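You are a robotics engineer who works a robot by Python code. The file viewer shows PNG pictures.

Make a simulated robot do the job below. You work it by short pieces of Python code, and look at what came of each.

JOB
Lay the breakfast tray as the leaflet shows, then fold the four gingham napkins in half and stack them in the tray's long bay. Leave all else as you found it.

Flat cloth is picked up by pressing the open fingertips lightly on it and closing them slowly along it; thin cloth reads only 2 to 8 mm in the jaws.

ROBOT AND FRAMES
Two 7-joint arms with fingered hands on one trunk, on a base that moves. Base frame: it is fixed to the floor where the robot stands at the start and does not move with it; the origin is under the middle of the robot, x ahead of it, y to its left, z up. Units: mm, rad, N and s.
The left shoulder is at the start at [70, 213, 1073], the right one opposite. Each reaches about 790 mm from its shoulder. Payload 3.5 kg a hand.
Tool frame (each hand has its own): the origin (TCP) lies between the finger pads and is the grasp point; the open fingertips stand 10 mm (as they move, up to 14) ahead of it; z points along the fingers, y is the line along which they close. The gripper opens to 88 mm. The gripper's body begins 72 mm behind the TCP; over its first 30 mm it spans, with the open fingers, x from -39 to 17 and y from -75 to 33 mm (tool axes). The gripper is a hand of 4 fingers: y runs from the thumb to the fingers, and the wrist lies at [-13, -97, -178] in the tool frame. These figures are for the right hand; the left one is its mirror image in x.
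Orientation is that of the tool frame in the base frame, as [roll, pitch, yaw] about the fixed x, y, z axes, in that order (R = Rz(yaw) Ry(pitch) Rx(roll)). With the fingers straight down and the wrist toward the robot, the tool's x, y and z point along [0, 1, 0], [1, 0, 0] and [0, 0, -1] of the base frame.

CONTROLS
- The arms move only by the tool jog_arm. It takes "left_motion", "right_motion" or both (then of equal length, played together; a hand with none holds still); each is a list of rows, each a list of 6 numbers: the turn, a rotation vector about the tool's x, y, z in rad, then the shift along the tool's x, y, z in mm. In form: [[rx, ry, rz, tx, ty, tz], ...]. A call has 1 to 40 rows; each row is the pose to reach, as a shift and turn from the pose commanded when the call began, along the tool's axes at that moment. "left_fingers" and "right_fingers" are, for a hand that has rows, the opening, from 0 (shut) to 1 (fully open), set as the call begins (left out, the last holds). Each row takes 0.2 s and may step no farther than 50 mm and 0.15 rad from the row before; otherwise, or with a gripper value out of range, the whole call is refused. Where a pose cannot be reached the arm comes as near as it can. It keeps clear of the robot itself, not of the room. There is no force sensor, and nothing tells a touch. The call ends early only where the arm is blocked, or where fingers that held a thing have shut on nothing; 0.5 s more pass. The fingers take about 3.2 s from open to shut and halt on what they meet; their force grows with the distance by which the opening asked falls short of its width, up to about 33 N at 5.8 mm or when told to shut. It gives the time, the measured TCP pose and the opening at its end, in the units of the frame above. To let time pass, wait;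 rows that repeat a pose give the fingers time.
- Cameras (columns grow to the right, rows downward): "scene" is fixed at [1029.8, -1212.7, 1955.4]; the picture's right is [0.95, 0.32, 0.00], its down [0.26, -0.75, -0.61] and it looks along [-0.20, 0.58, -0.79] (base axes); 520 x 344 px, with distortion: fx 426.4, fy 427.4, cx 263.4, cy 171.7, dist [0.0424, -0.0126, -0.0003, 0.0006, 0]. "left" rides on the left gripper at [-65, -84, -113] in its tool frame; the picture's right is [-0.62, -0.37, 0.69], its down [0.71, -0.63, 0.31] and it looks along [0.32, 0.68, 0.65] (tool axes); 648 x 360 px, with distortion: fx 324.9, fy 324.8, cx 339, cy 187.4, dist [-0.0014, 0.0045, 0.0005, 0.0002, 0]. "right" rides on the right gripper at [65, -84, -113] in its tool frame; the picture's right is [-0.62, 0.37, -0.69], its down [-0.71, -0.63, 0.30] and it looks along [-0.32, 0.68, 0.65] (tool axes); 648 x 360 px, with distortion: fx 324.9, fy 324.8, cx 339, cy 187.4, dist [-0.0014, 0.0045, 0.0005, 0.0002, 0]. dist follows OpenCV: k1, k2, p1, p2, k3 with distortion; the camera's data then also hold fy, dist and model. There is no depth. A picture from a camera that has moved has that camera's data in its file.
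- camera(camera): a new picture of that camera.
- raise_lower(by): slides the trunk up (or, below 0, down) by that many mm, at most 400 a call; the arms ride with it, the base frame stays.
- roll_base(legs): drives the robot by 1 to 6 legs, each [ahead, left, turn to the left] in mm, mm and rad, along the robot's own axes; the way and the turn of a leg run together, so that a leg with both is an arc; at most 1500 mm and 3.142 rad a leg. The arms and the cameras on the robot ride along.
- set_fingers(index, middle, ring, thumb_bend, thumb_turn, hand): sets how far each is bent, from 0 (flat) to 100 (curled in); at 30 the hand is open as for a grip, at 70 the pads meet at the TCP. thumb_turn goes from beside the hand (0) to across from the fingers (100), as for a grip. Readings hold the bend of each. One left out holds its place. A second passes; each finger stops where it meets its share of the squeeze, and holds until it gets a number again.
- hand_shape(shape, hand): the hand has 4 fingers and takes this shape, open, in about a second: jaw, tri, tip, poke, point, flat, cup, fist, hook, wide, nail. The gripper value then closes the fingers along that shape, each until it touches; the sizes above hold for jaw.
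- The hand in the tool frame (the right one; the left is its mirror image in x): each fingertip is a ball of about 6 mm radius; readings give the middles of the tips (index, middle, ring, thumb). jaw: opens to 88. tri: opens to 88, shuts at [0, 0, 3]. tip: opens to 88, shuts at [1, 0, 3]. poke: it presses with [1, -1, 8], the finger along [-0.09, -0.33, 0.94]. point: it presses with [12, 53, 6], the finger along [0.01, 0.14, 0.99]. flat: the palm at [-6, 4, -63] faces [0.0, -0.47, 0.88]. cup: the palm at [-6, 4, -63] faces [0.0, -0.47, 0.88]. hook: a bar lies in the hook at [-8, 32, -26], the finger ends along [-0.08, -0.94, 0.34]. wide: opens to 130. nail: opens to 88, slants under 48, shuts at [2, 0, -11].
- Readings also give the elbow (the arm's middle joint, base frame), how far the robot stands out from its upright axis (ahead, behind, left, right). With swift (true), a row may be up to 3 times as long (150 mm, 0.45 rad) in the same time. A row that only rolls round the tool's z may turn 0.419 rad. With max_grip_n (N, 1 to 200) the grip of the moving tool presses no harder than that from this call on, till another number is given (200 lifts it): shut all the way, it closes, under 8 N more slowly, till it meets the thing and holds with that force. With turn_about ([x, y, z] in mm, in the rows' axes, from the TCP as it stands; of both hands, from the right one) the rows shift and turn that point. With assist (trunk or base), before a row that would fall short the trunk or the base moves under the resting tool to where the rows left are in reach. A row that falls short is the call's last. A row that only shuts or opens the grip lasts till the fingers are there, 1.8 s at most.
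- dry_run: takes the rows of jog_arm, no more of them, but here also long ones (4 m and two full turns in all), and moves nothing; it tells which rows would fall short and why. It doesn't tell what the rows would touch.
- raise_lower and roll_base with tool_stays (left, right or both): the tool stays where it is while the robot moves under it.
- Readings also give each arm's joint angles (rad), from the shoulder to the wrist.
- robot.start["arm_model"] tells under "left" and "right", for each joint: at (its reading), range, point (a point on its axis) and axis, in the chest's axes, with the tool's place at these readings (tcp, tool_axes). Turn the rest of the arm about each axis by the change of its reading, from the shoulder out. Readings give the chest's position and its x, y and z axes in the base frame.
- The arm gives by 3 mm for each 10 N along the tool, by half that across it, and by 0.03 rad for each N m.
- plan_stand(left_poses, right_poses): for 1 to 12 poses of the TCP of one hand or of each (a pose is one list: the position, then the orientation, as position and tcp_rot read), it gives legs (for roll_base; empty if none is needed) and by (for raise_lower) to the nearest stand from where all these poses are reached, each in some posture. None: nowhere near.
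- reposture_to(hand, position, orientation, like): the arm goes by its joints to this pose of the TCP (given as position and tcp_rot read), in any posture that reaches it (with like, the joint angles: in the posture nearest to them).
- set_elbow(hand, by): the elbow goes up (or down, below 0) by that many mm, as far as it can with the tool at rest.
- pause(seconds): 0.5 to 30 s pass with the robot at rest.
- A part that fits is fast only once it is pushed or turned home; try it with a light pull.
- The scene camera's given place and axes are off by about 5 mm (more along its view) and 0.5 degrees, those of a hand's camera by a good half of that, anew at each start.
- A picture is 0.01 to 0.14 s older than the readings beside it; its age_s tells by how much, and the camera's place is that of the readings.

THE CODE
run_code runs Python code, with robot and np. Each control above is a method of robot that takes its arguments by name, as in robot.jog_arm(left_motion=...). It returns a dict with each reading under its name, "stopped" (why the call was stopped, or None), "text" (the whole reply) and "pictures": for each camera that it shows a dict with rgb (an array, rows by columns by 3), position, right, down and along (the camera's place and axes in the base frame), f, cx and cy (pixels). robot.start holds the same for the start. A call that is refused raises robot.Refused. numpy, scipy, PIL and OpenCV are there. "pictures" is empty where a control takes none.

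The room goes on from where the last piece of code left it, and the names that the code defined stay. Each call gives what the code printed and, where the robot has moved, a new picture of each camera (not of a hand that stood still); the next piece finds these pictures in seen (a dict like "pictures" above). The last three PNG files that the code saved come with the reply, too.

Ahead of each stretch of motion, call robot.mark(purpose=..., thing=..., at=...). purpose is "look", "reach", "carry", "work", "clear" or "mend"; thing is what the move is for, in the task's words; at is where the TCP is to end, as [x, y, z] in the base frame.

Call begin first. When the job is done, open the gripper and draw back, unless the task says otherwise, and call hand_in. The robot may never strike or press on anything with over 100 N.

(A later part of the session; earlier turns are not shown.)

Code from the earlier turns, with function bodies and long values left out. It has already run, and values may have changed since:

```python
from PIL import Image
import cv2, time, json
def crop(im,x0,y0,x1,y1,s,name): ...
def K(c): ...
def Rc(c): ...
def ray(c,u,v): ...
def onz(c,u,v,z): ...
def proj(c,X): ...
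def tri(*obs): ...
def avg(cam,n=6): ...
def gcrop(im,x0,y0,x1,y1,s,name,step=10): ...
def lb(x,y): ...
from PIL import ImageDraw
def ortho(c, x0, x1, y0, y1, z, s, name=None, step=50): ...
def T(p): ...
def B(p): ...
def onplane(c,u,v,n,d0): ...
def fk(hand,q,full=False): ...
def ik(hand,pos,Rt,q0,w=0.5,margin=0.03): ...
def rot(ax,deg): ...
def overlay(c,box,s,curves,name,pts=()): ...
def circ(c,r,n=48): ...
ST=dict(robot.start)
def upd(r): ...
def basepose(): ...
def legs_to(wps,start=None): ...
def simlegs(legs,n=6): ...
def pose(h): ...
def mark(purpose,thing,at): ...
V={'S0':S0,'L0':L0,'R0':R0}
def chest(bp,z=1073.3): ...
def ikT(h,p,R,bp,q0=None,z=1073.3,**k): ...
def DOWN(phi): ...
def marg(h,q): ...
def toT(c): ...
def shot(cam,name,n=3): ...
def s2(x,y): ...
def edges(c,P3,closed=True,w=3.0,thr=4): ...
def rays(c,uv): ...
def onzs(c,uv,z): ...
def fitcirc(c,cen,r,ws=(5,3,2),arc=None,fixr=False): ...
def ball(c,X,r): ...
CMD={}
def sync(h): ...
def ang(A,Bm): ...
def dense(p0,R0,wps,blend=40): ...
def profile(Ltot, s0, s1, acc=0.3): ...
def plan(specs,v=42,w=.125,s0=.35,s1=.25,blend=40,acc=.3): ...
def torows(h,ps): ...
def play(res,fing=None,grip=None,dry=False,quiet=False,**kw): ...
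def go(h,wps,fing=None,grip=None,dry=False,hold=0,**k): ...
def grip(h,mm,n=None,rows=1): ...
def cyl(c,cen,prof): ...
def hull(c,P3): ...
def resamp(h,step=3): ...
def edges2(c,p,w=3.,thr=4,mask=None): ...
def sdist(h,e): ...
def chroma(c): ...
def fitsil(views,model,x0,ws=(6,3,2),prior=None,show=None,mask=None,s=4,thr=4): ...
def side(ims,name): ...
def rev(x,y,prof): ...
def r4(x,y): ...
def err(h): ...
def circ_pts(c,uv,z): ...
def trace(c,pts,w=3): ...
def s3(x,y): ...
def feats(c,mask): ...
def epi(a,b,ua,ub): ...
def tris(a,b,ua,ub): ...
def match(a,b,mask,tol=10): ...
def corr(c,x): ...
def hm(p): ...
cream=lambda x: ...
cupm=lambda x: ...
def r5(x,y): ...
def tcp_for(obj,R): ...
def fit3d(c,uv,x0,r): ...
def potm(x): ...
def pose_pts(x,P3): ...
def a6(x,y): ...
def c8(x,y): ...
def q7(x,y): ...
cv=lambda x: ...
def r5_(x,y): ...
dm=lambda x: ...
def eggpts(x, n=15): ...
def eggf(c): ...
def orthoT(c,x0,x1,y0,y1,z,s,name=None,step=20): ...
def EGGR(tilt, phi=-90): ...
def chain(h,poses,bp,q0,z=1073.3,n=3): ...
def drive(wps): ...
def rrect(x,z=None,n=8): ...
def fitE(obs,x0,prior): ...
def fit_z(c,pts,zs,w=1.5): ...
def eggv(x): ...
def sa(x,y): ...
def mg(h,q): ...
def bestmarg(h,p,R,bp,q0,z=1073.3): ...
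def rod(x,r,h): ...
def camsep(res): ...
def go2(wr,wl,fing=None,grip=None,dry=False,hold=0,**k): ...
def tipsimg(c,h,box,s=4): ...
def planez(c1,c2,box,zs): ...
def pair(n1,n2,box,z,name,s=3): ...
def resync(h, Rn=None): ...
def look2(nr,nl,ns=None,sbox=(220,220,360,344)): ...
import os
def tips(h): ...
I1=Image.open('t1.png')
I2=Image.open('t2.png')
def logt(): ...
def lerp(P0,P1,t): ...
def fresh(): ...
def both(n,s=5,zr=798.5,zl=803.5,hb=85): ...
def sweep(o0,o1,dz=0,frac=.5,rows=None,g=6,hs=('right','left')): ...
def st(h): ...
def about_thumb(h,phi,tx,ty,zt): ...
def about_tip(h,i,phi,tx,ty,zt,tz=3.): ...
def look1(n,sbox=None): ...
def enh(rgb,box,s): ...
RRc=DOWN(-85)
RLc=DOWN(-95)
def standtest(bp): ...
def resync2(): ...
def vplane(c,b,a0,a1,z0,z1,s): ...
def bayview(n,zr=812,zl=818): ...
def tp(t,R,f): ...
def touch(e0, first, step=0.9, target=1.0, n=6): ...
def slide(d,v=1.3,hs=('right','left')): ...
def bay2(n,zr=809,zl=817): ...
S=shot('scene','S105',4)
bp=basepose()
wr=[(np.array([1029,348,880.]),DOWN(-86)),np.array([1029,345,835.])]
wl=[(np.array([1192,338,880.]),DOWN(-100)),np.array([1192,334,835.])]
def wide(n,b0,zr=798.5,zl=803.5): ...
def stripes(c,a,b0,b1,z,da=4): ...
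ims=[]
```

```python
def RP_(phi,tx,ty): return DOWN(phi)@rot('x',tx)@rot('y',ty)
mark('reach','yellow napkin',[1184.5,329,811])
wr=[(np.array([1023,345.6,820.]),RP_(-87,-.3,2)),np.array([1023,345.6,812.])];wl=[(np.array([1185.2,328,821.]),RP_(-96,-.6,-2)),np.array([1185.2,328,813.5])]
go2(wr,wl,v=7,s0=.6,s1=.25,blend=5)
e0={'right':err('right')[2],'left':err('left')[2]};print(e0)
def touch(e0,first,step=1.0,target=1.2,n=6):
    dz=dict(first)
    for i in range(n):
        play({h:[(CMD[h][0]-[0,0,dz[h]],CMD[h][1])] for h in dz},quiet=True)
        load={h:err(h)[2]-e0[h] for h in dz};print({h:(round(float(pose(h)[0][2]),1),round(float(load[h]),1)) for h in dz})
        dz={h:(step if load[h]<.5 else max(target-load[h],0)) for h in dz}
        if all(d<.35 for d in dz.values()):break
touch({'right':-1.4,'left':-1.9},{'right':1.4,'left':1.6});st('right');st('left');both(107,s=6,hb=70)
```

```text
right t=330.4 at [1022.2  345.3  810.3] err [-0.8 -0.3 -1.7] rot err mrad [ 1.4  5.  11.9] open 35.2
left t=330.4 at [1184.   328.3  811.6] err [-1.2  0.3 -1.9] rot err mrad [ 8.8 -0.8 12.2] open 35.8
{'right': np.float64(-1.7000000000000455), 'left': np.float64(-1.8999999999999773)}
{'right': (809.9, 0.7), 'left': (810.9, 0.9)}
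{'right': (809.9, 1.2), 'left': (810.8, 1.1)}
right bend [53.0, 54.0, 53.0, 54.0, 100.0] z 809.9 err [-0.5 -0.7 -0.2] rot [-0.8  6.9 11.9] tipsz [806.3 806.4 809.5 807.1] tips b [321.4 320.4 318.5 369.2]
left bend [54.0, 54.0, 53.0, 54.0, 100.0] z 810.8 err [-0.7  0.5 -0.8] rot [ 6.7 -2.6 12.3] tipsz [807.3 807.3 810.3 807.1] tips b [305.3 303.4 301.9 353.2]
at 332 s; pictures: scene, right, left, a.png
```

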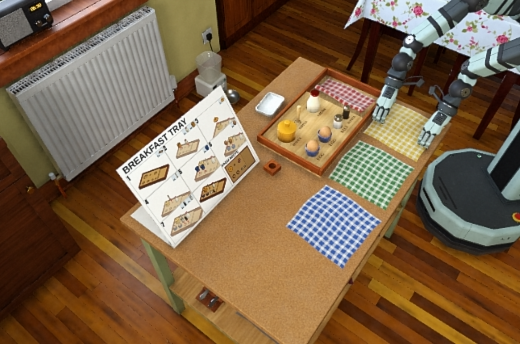

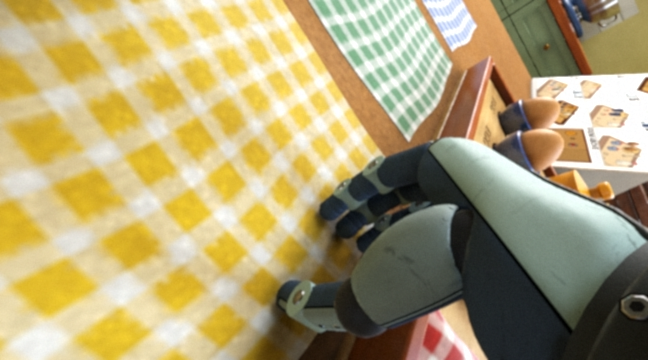

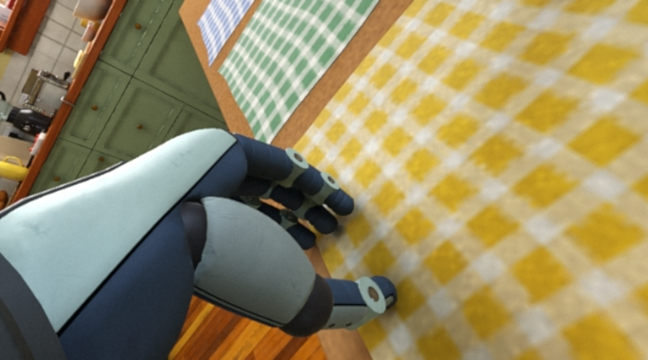

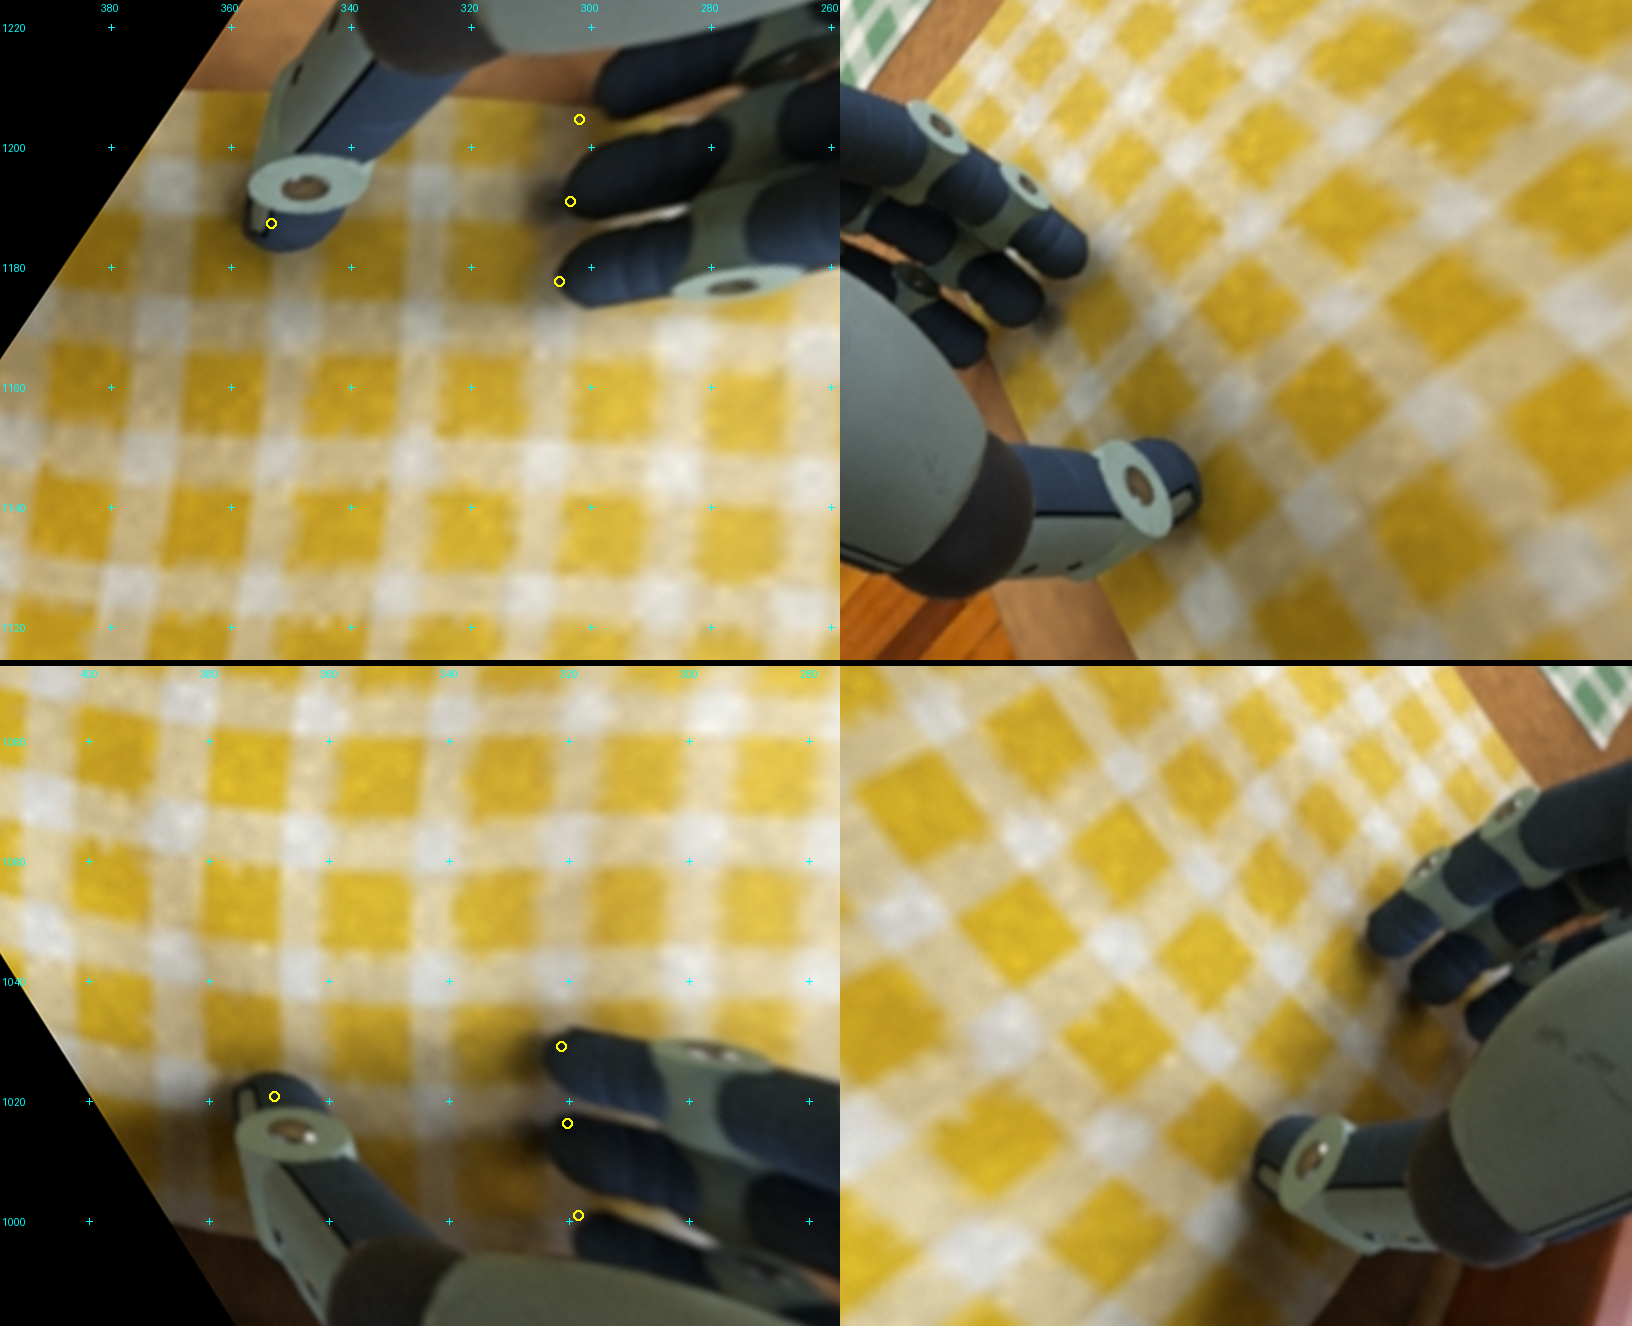

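```python
def close_to(ks,hs=('right','left'),quiet=False):
    for k in ks:
        for h in hs:
            kf,kt=k if isinstance(k,tuple) else (k,k)
            upd(robot.set_fingers(index=kf,middle=kf,ring=kf,thumb_bend=kt,hand=h))
            if not quiet: st(h)
close_to([56.5,59.5]);both(108,s=6,hb=70)
```

```text
right bend [56.0, 54.0, 56.0, 55.0, 100.0] z 810.1 err [-0.4 -1.7  0. ] rot [-1.8  6.8 12.8] tipsz [807.7 807.8 808.8 807.2] tips b [321.9 320.3 320.7 367.3]
left bend [56.0, 54.0, 56.0, 54.0, 100.0] z 811.1 err [-1.4 -0.6 -0.5] rot [ 3.9 -0.3 12.4] tipsz [808.3 807.8 810.3 807.6] tips b [307.2 303.9 303.2 350.3]
right bend [59.0, 56.0, 59.0, 58.0, 100.0] z 810.4 err [-0.1 -1.5  0.3] rot [-3.8  6.7 13.8] tipsz [807.2 806.3 809.7 807.6] tips b [326.5 322.9 324.5 362.5]
left bend [59.0, 56.0, 59.0, 57.0, 100.0] z 811.1 err [-1.2 -1.2 -0.5] rot [ 2.9 -0.2 12.4] tipsz [808.4 807.4 811.2 807.2] tips b [309.4 304.9 306.  345.3]
at 335 s; pictures: scene, right, left, a.png
```

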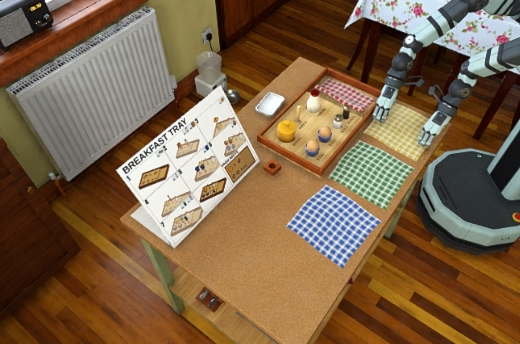

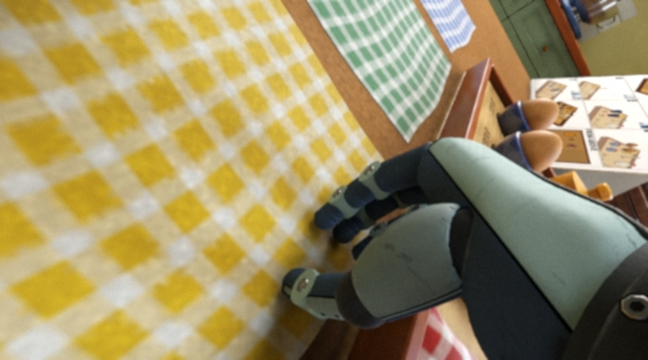

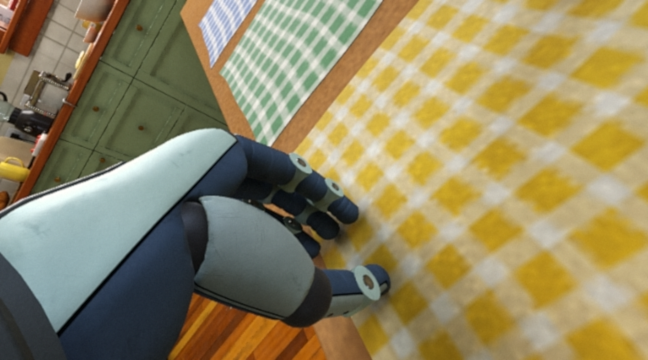

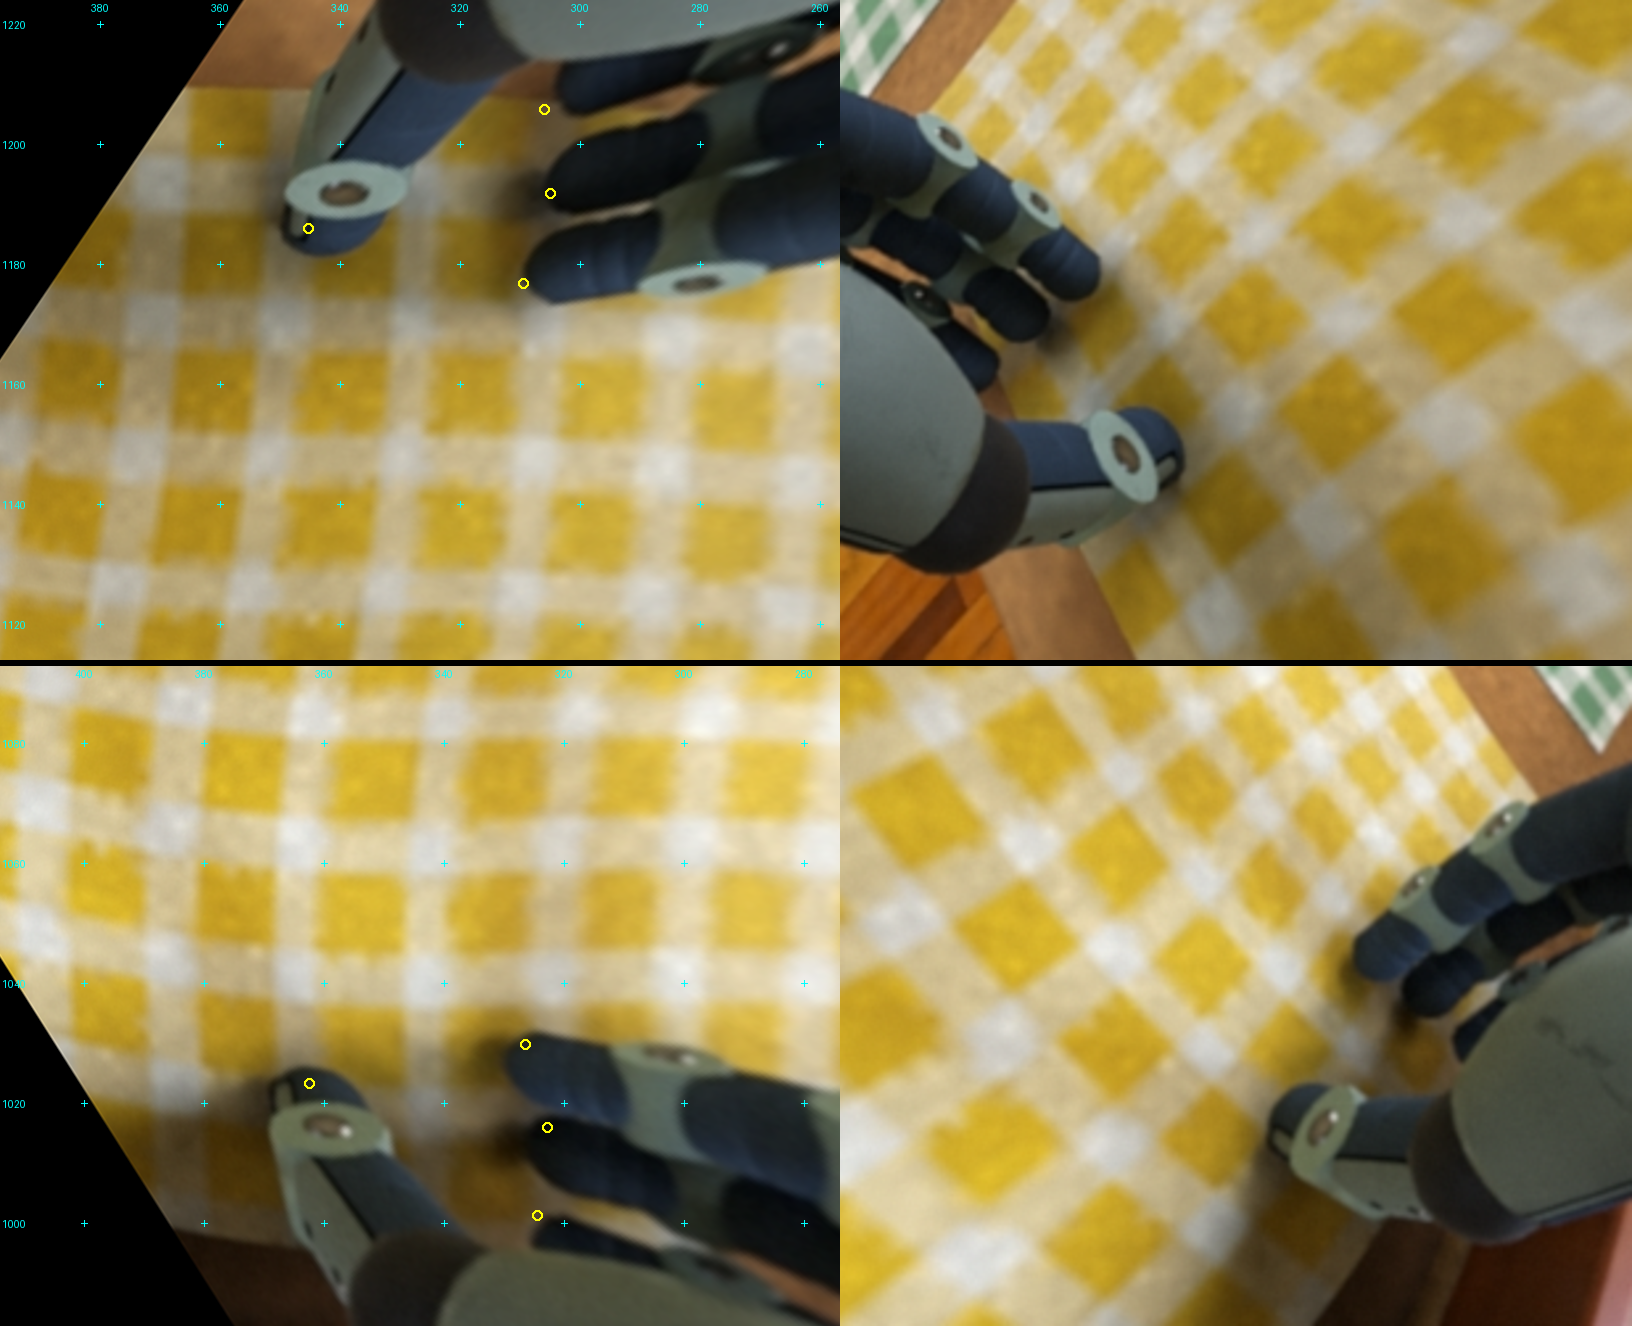

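```python
for h in('right','left'): upd(robot.set_fingers(thumb_bend=53.5,hand=h));st(h)
play({'right':[(CMD['right'][0]-[0,0,.2],RP_(-87,-1.4,1.5))],'left':[(CMD['left'][0]-[0,0,.2],RP_(-96,-1.6,-1.2))]},quiet=True);st('right');st('left')
both(109,s=6,hb=70)
```

```text
right bend [59.0, 56.0, 59.0, 54.0, 100.0] z 810.4 err [-0.2 -1.4  0.3] rot [-1.8  6.8 13.8] tipsz [807.2 806.3 809.7 806.8] tips b [326.6 323.  324.6 369.4]
left bend [59.0, 56.0, 59.0, 55.0, 100.0] z 811.1 err [-1.2 -1.2 -0.5] rot [ 2.9 -0.2 12.4] tipsz [808.4 807.4 811.2 807.7] tips b [309.4 304.9 306.  352.6]
right bend [59.0, 59.0, 59.0, 55.0, 100.0] z 810.4 err [-0.6 -0.1  0.5] rot [-0.3  3.2  5.4] tipsz [807.5 806.9 810.1 806.7] tips b [327.8 327.1 326.1 370. ]
left bend [59.0, 58.0, 59.0, 55.0, 100.0] z 811.0 err [-1.   0.5 -0.4] rot [ 7.7  3.3 11.6] tipsz [808.5 809.  811.6 808.7] tips b [311.1 308.5 307.7 352.7]
at 338 s; pictures: scene, right, left, a.png
```

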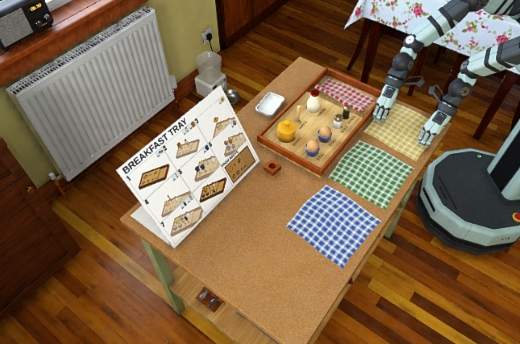

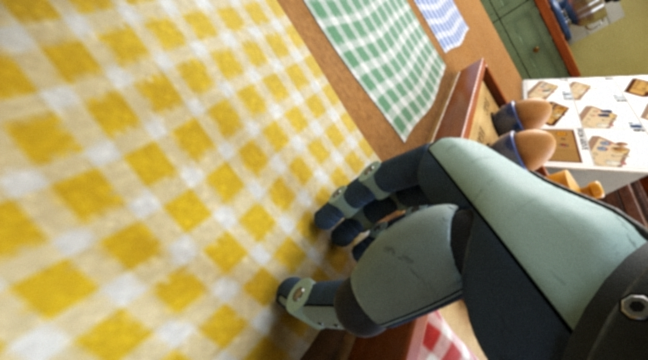

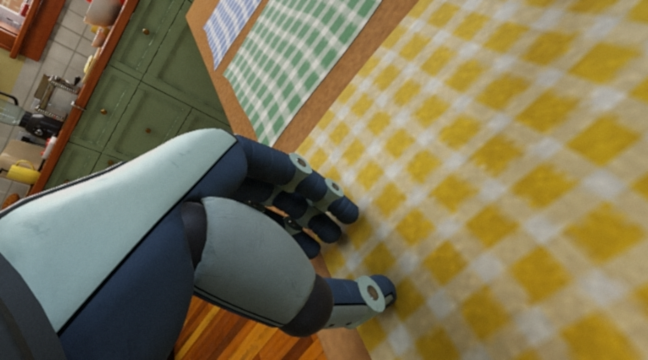

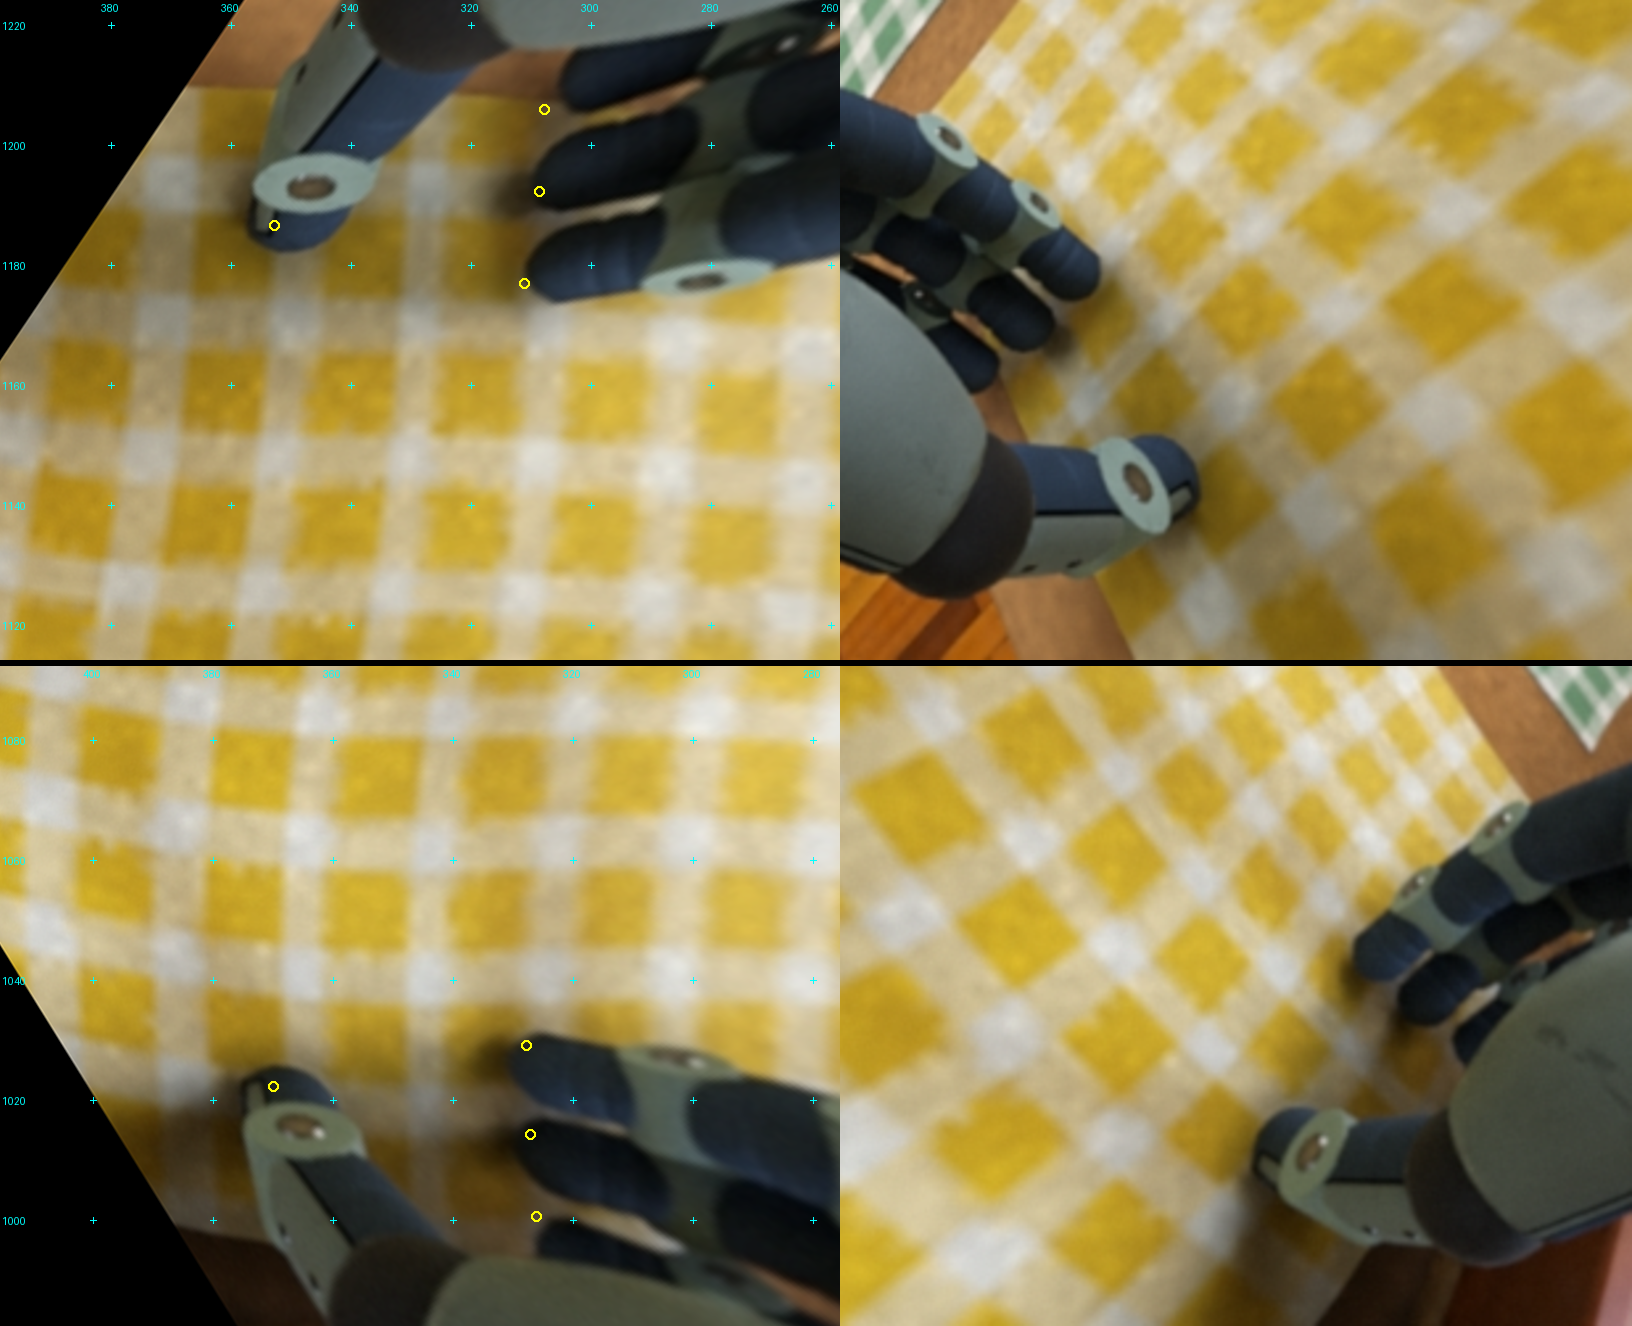

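```python
close_to([(47.5,48.5)])
play({'right':[(CMD['right'][0]-[0,0,.5],RP_(-87,-.8,1.5))],'left':[(CMD['left'][0]-[0,0,.6],RP_(-96,-1.0,-1.2))]},quiet=True);st('right');st('left')
def sweep_f(ks,hs=('right','left')):
    for k in ks:
        for h in hs:
            upd(robot.set_fingers(index=k,middle=k,ring=k,hand=h));st(h)
both(110,s=6,hb=70);os.rename('a.png','a0.png');Image.open('a0.png').save('c.png')
sweep_f([51,54,57]);both(111,s=6,hb=70)
```

```text
right bend [47.0, 47.0, 47.0, 52.0, 100.0] z 810.2 err [-0.  -1.1  0.3] rot [-0.3  3.2  5.4] tipsz [806.8 807.6 810.  808.3] tips b [313.5 312.9 312.2 370.2]
left bend [47.0, 48.0, 48.0, 50.0, 100.0] z 810.7 err [-0.8  0.  -0.7] rot [ 8.7  3.2 11.5] tipsz [808. 808. 811. 808.] tips b [297.8 297.4 296.2 355.1]
right bend [47.0, 47.0, 47.0, 51.0, 100.0] z 809.9 err [ 0.  -0.9  0.5] rot [0.1 4.2 4.7] tipsz [806.1 806.9 809.4 807.4] tips b [313.7 313.2 312.4 372. ]
left bend [47.0, 48.0, 48.0, 50.0, 100.0] z 810.6 err [-0.9 -0.4 -0.2] rot [ 4.7 -2.4 14.4] tipsz [807.7 807.5 810.8 808.1] tips b [297.3 297.4 295.8 354.6]
right bend [51.0, 49.0, 51.0, 51.0, 100.0] z 810.0 err [ 0.3 -1.3  0.6] rot [-1.9  4.1  5.7] tipsz [806.8 807.1 810.1 807.5] tips b [317.4 314.8 316.2 371.6]
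left bend [51.0, 50.0, 51.0, 50.0, 100.0] z 810.6 err [-0.8 -0.8 -0.2] rot [ 3.7 -2.3 14.4] tipsz [807.8 807.9 809.9 808.8] tips b [300.7 298.2 298.8 355.4]
right bend [54.0, 52.0, 53.0, 51.0, 100.0] z 809.9 err [ 0.2 -1.7  0.5] rot [-3.8  3.   5.6] tipsz [806.9 806.3 810.  806.9] tips b [320.6 317.5 317.3 372. ]
left bend [54.0, 53.0, 54.0, 50.0, 100.0] z 810.7 err [-0.7 -1.1 -0.1] rot [ 3.7 -2.3 14.4] tipsz [808.6 808.  811.1 808.9] tips b [305.  301.3 300.8 355.1]
right bend [56.0, 52.0, 56.0, 50.0, 100.0] z 810.1 err [ 0.3 -2.   0.7] rot [-5.8  2.9  6.6] tipsz [806.9 806.4 810.4 806.1] tips b [321.6 318.5 320.3 372.9]
left bend [56.0, 54.0, 56.0, 50.0, 100.0] z 810.7 err [-0.7 -1.2 -0.1] rot [ 1.7 -2.1 14.5] tipsz [808.1 808.3 810.6 808.9] tips b [305.8 303.3 303.2 355. ]
at 346 s; pictures: scene, right, left, a0.png, c.png, a.png
```

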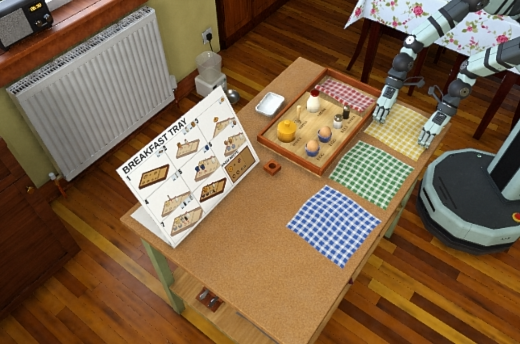

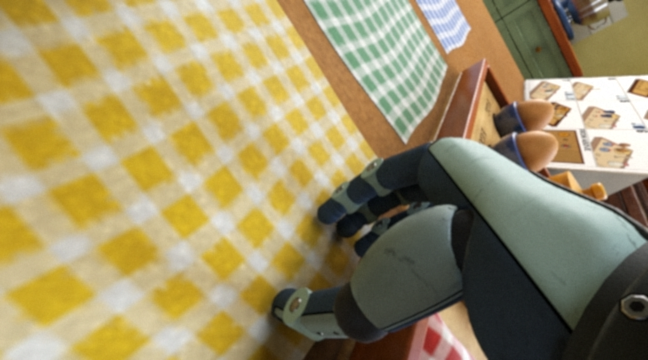

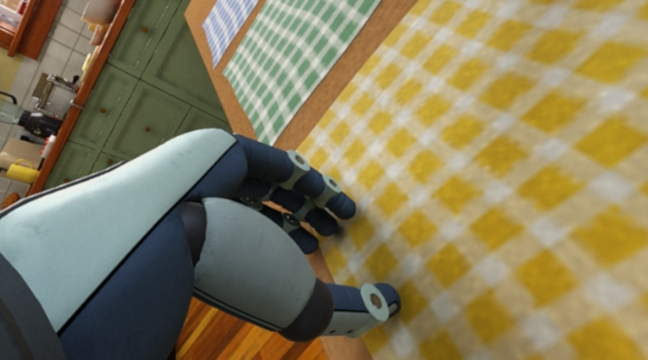

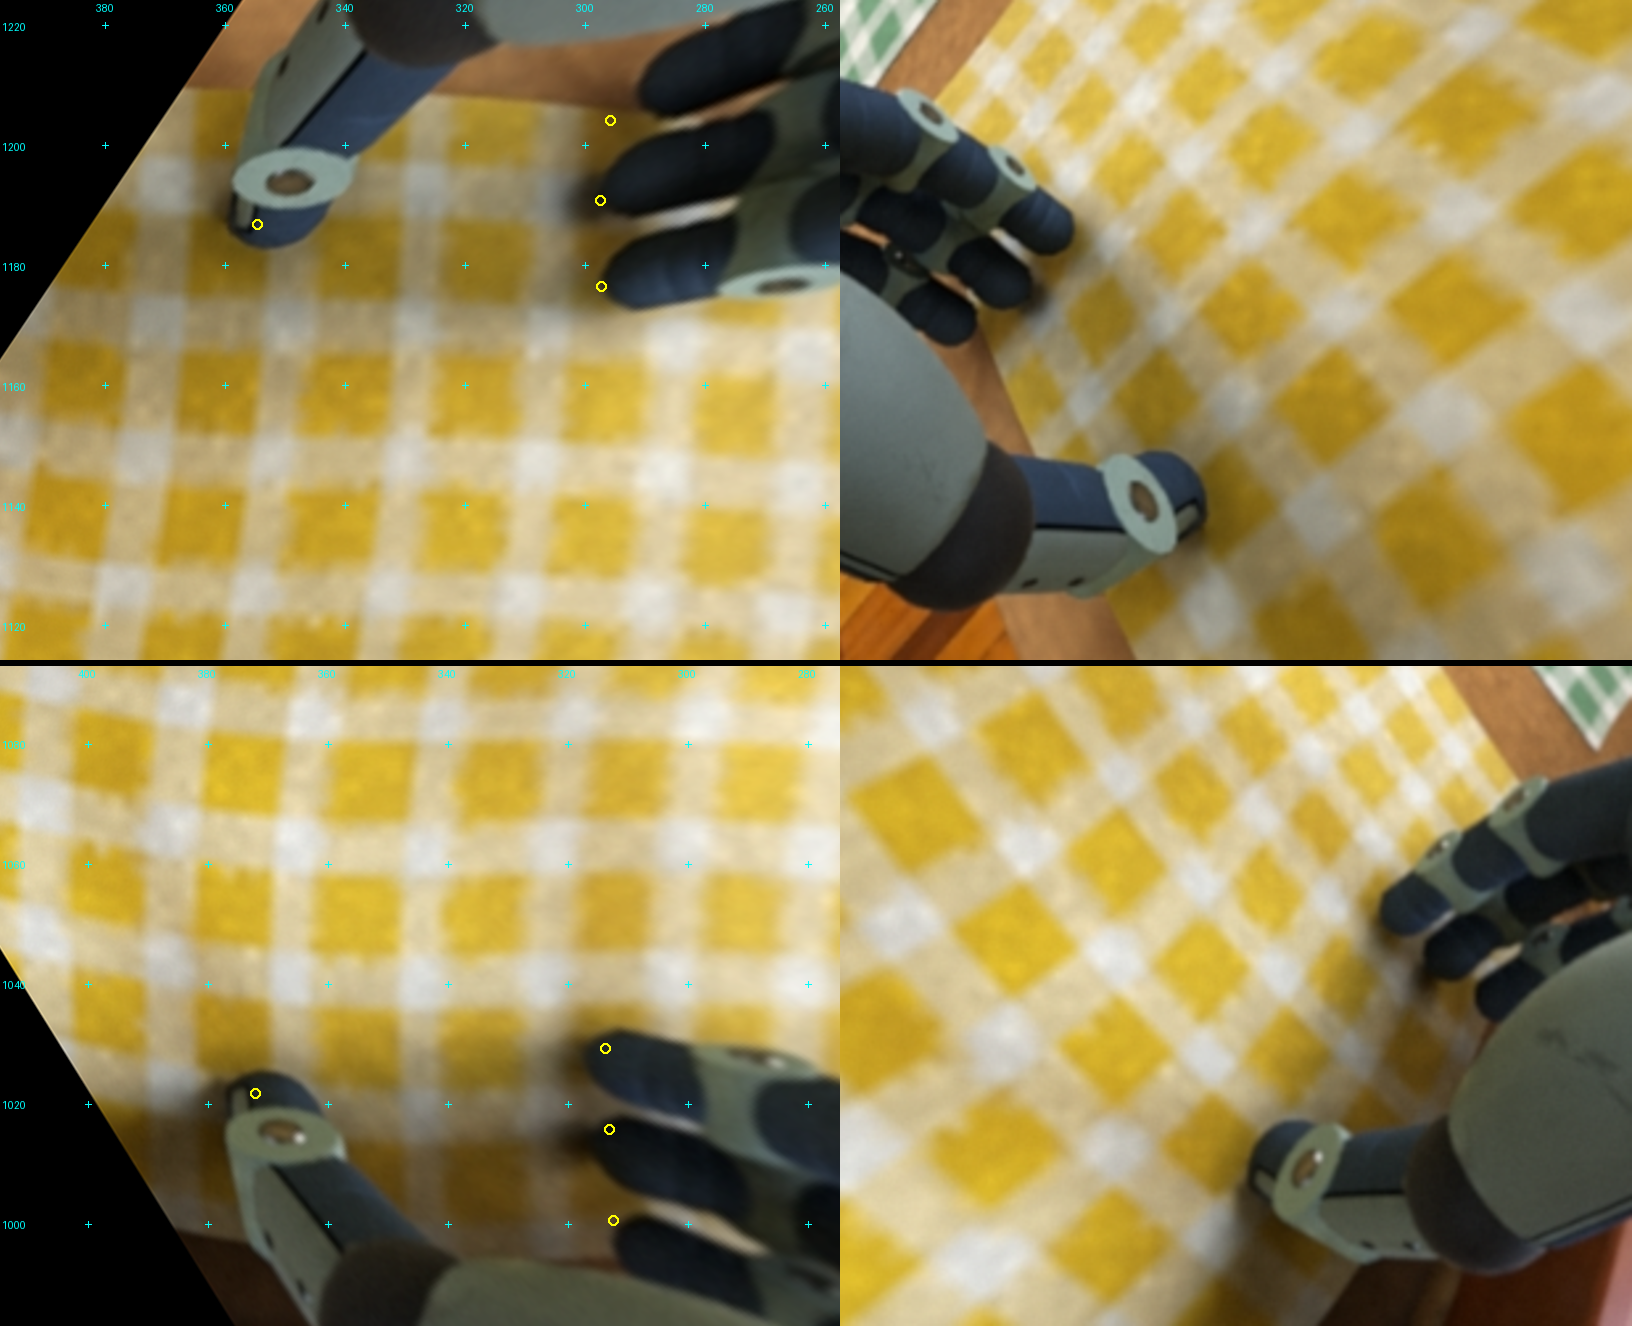

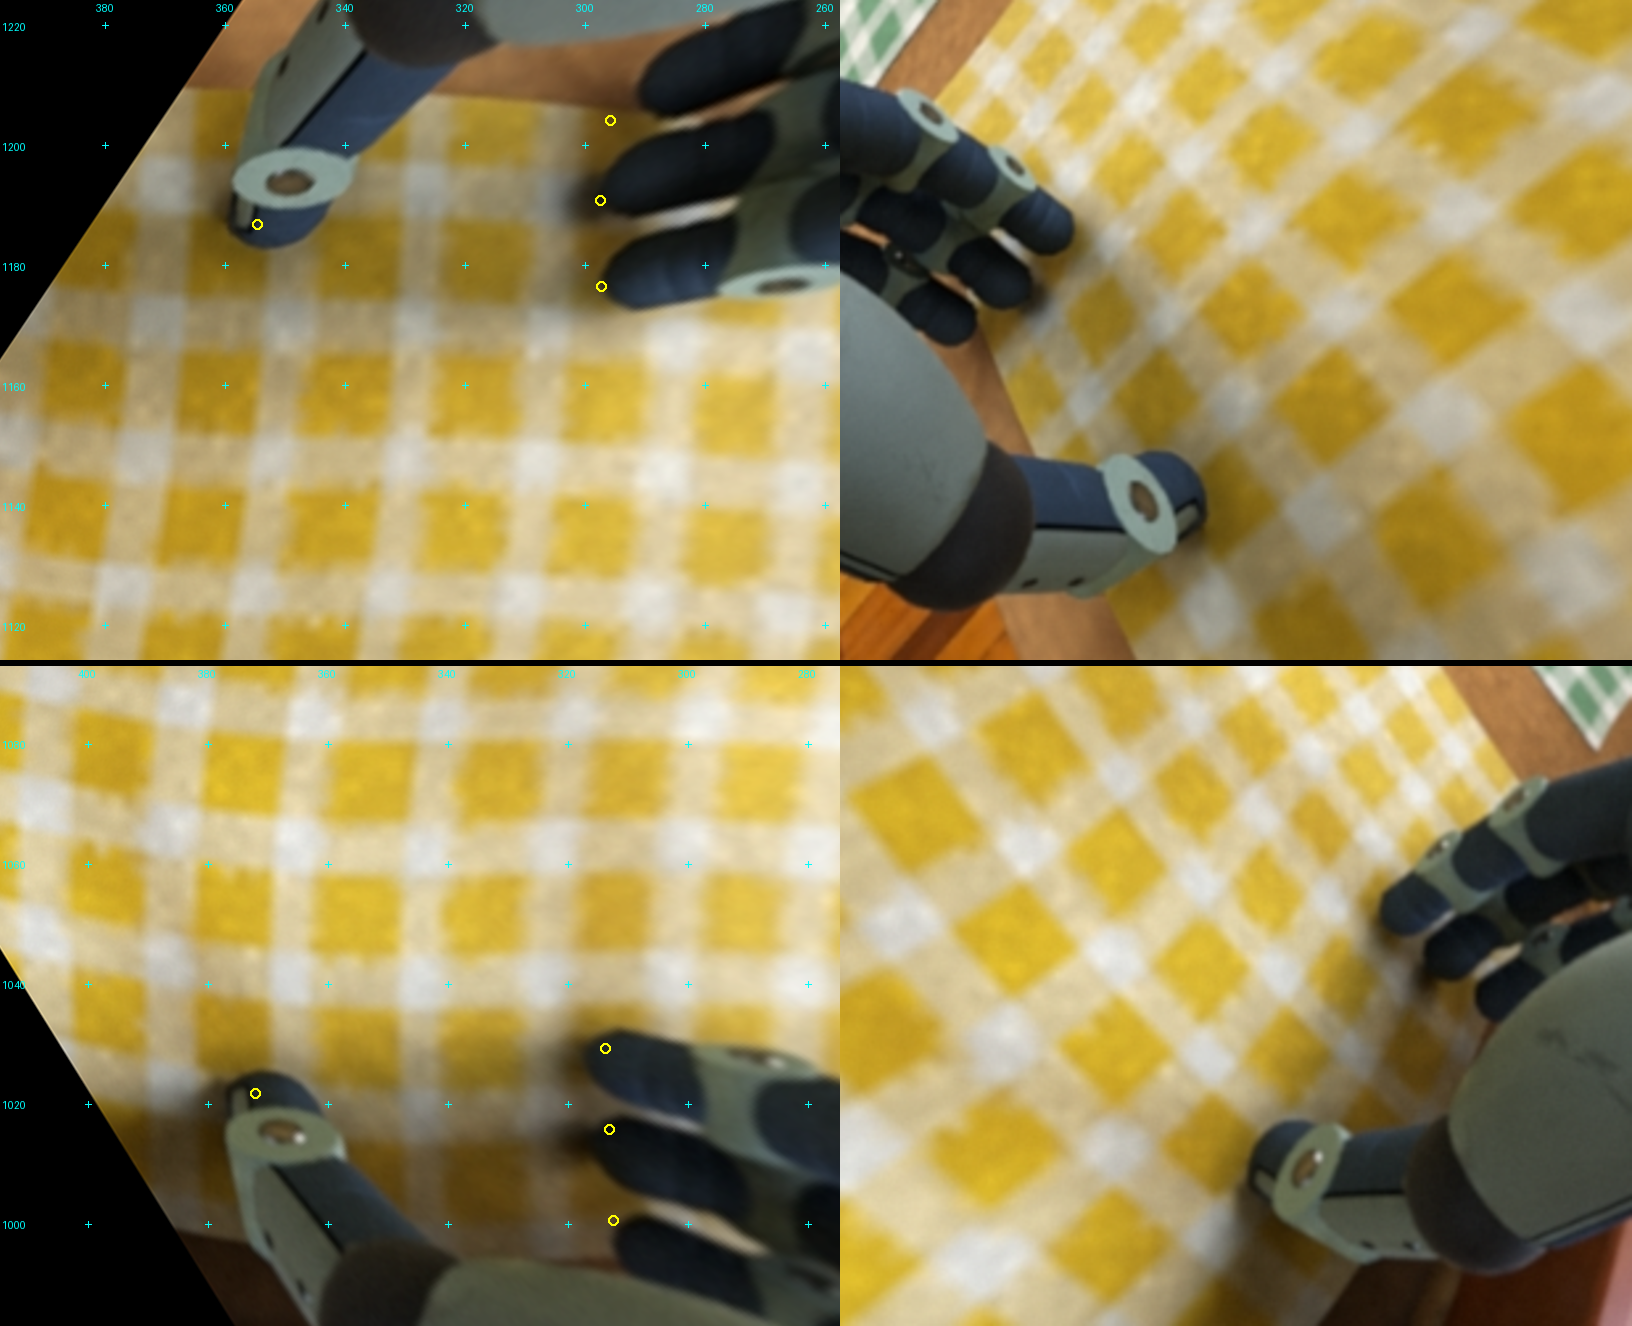

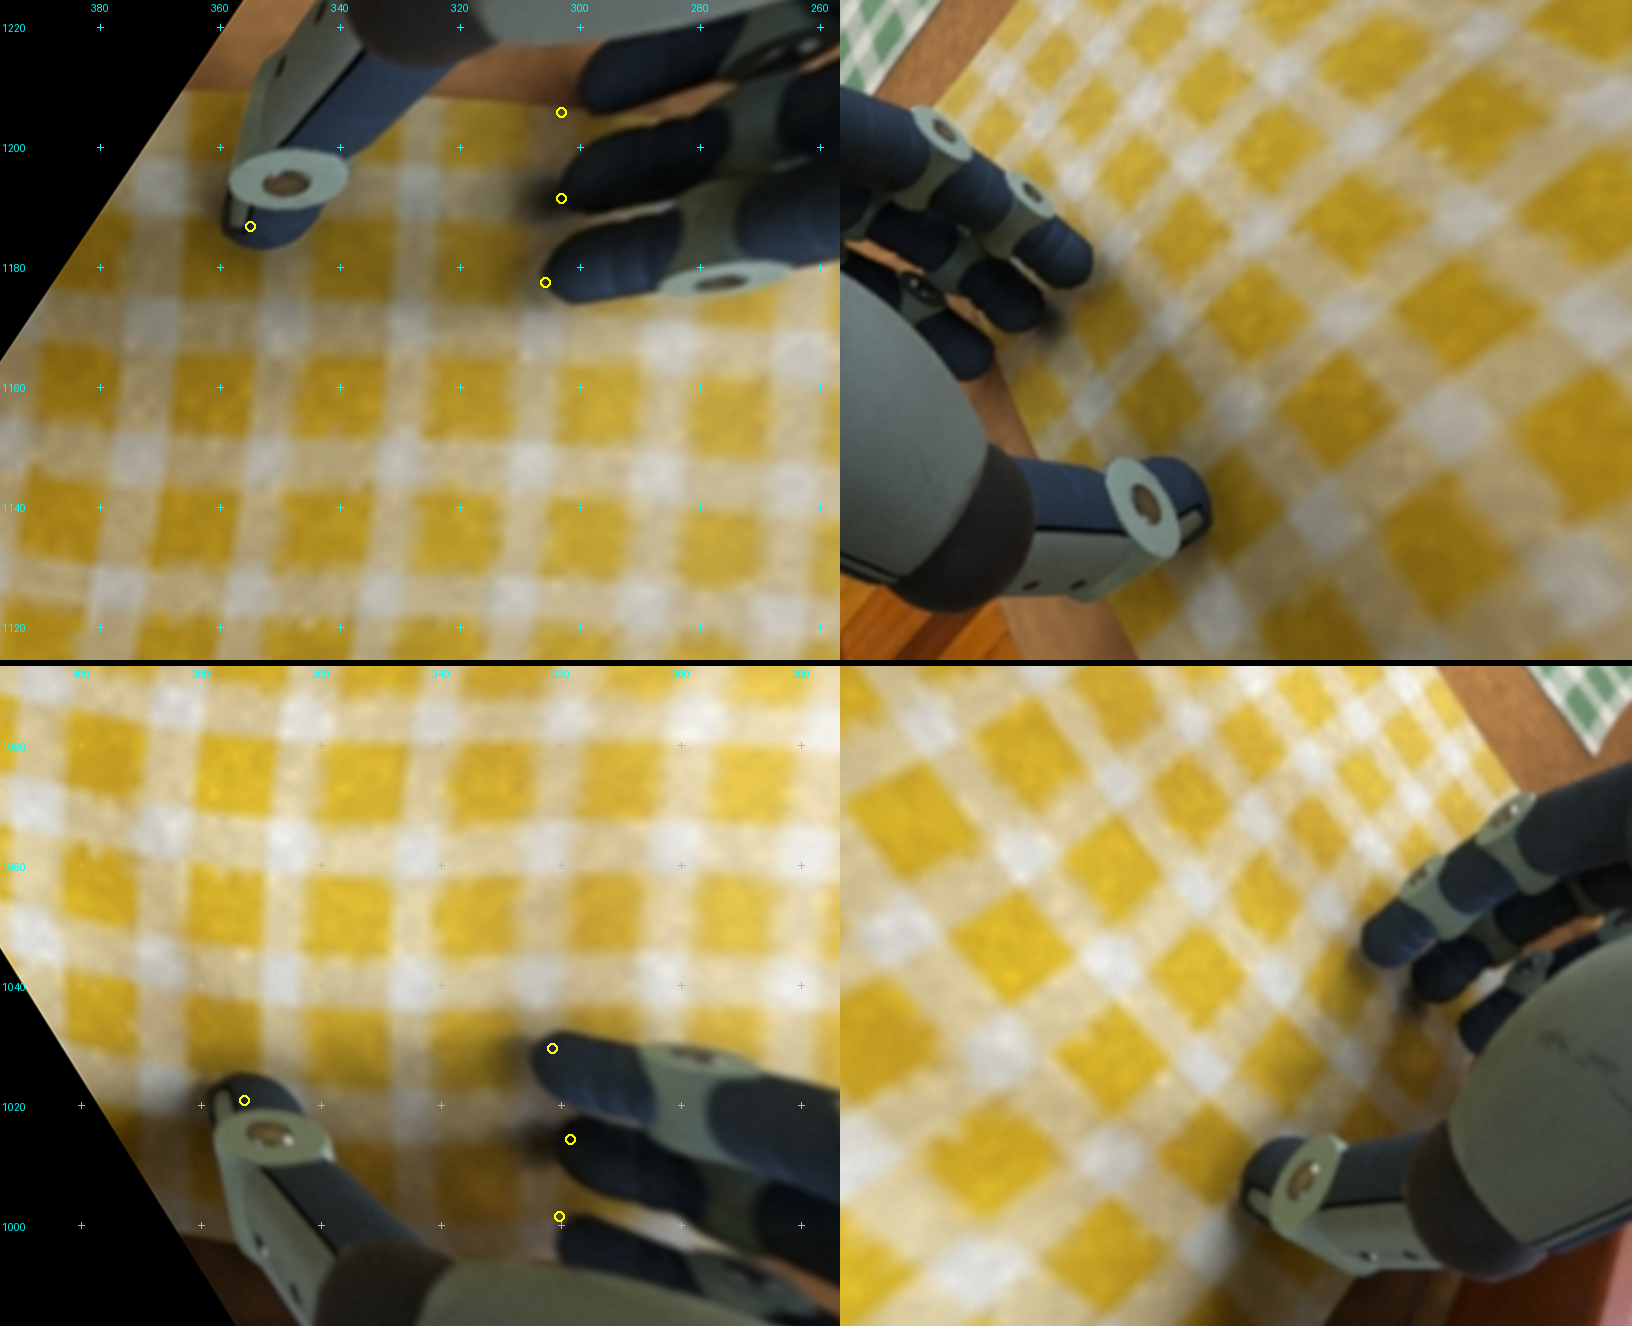

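```python
import matplotlib
def shade(c,box,z,s=4,ch=0,name='a.png'):
    im=ortho(c,*box,z,s).astype(np.float32);g=im[...,ch];m=(im.sum(2)>20).astype(np.float32)
    sm=cv2.GaussianBlur(g*m,(0,0),3*s)/(cv2.GaussianBlur(m,(0,0),3*s)+1e-3);lo=cv2.GaussianBlur(g*m,(0,0),25*s)/(cv2.GaussianBlur(m,(0,0),25*s)+1e-3)
    r=np.clip(128+(sm/lo-1)*1300,0,255)*m
    I=Image.fromarray(r.astype(np.uint8)).convert('RGB');d=ImageDraw.Draw(I)
    for b in range(int(np.ceil(box[2]/20))*20,int(box[3]),20): d.text(((box[3]-b)*s-8,2),str(b),fill=(255,0,0))
    for a in range(int(np.ceil(box[0]/20))*20,int(box[1]),20): d.text((2,(box[1]-a)*s-5),str(a),fill=(255,0,0))
    return I
I1=shade(V['L106'],(1080,1215,225,430),803.5);I2=shade(V['R106'],(995,1140,225,430),798.5)
Wd=Image.new('RGB',(I1.width,I1.height+I2.height+6));Wd.paste(I1,(0,0));Wd.paste(I2,(0,I1.height+6));Wd.save('a.png')
side([shade(V['S105'],(1000,1220,225,450),803,3),],'b.png')
```

```text
Traceback (most recent call last):
  File "code166", line 1, in <module>
    import matplotlib
ModuleNotFoundError: No module named 'matplotlib'
at 346 s; pictures: none, as the robot has not moved
```

```python
def shade(c,box,z,s=4,ch=0):
    im=ortho(c,*box,z,s).astype(np.float32);g=im[...,ch];m=(im.sum(2)>20).astype(np.float32)
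    sm=cv2.GaussianBlur(g*m,(0,0),2*s)/(cv2.GaussianBlur(m,(0,0),2*s)+1e-3);lo=cv2.GaussianBlur(g*m,(0,0),25*s)/(cv2.GaussianBlur(m,(0,0),25*s)+1e-3)
    r=np.clip(128+(sm/(lo+1e-3)-1)*1300,0,255)*m
    I=Image.fromarray(r.astype(np.uint8)).convert('RGB');d=ImageDraw.Draw(I)
    for b in range(int(np.ceil(box[2]/20))*20,int(box[3]),20): d.text(((box[3]-b)*s-8,2),str(b),fill=(255,0,0))
    for a in range(int(np.ceil(box[0]/20))*20,int(box[1]),20): d.text((2,(box[1]-a)*s-5),str(a),fill=(255,0,0))
    return I
I1=shade(V['L106'],(1080,1215,225,430),803.5);I2=shade(V['R106'],(995,1140,225,430),798.5)
Wd=Image.new('RGB',(I1.width,I1.height+I2.height+6));Wd.paste(I1,(0,0));Wd.paste(I2,(0,I1.height+6));Wd.save('a.png')
shade(V['S105'],(1000,1220,225,450),803,3).save('b.png')
```

```text
at 346 s; pictures: a.png, b.png
```

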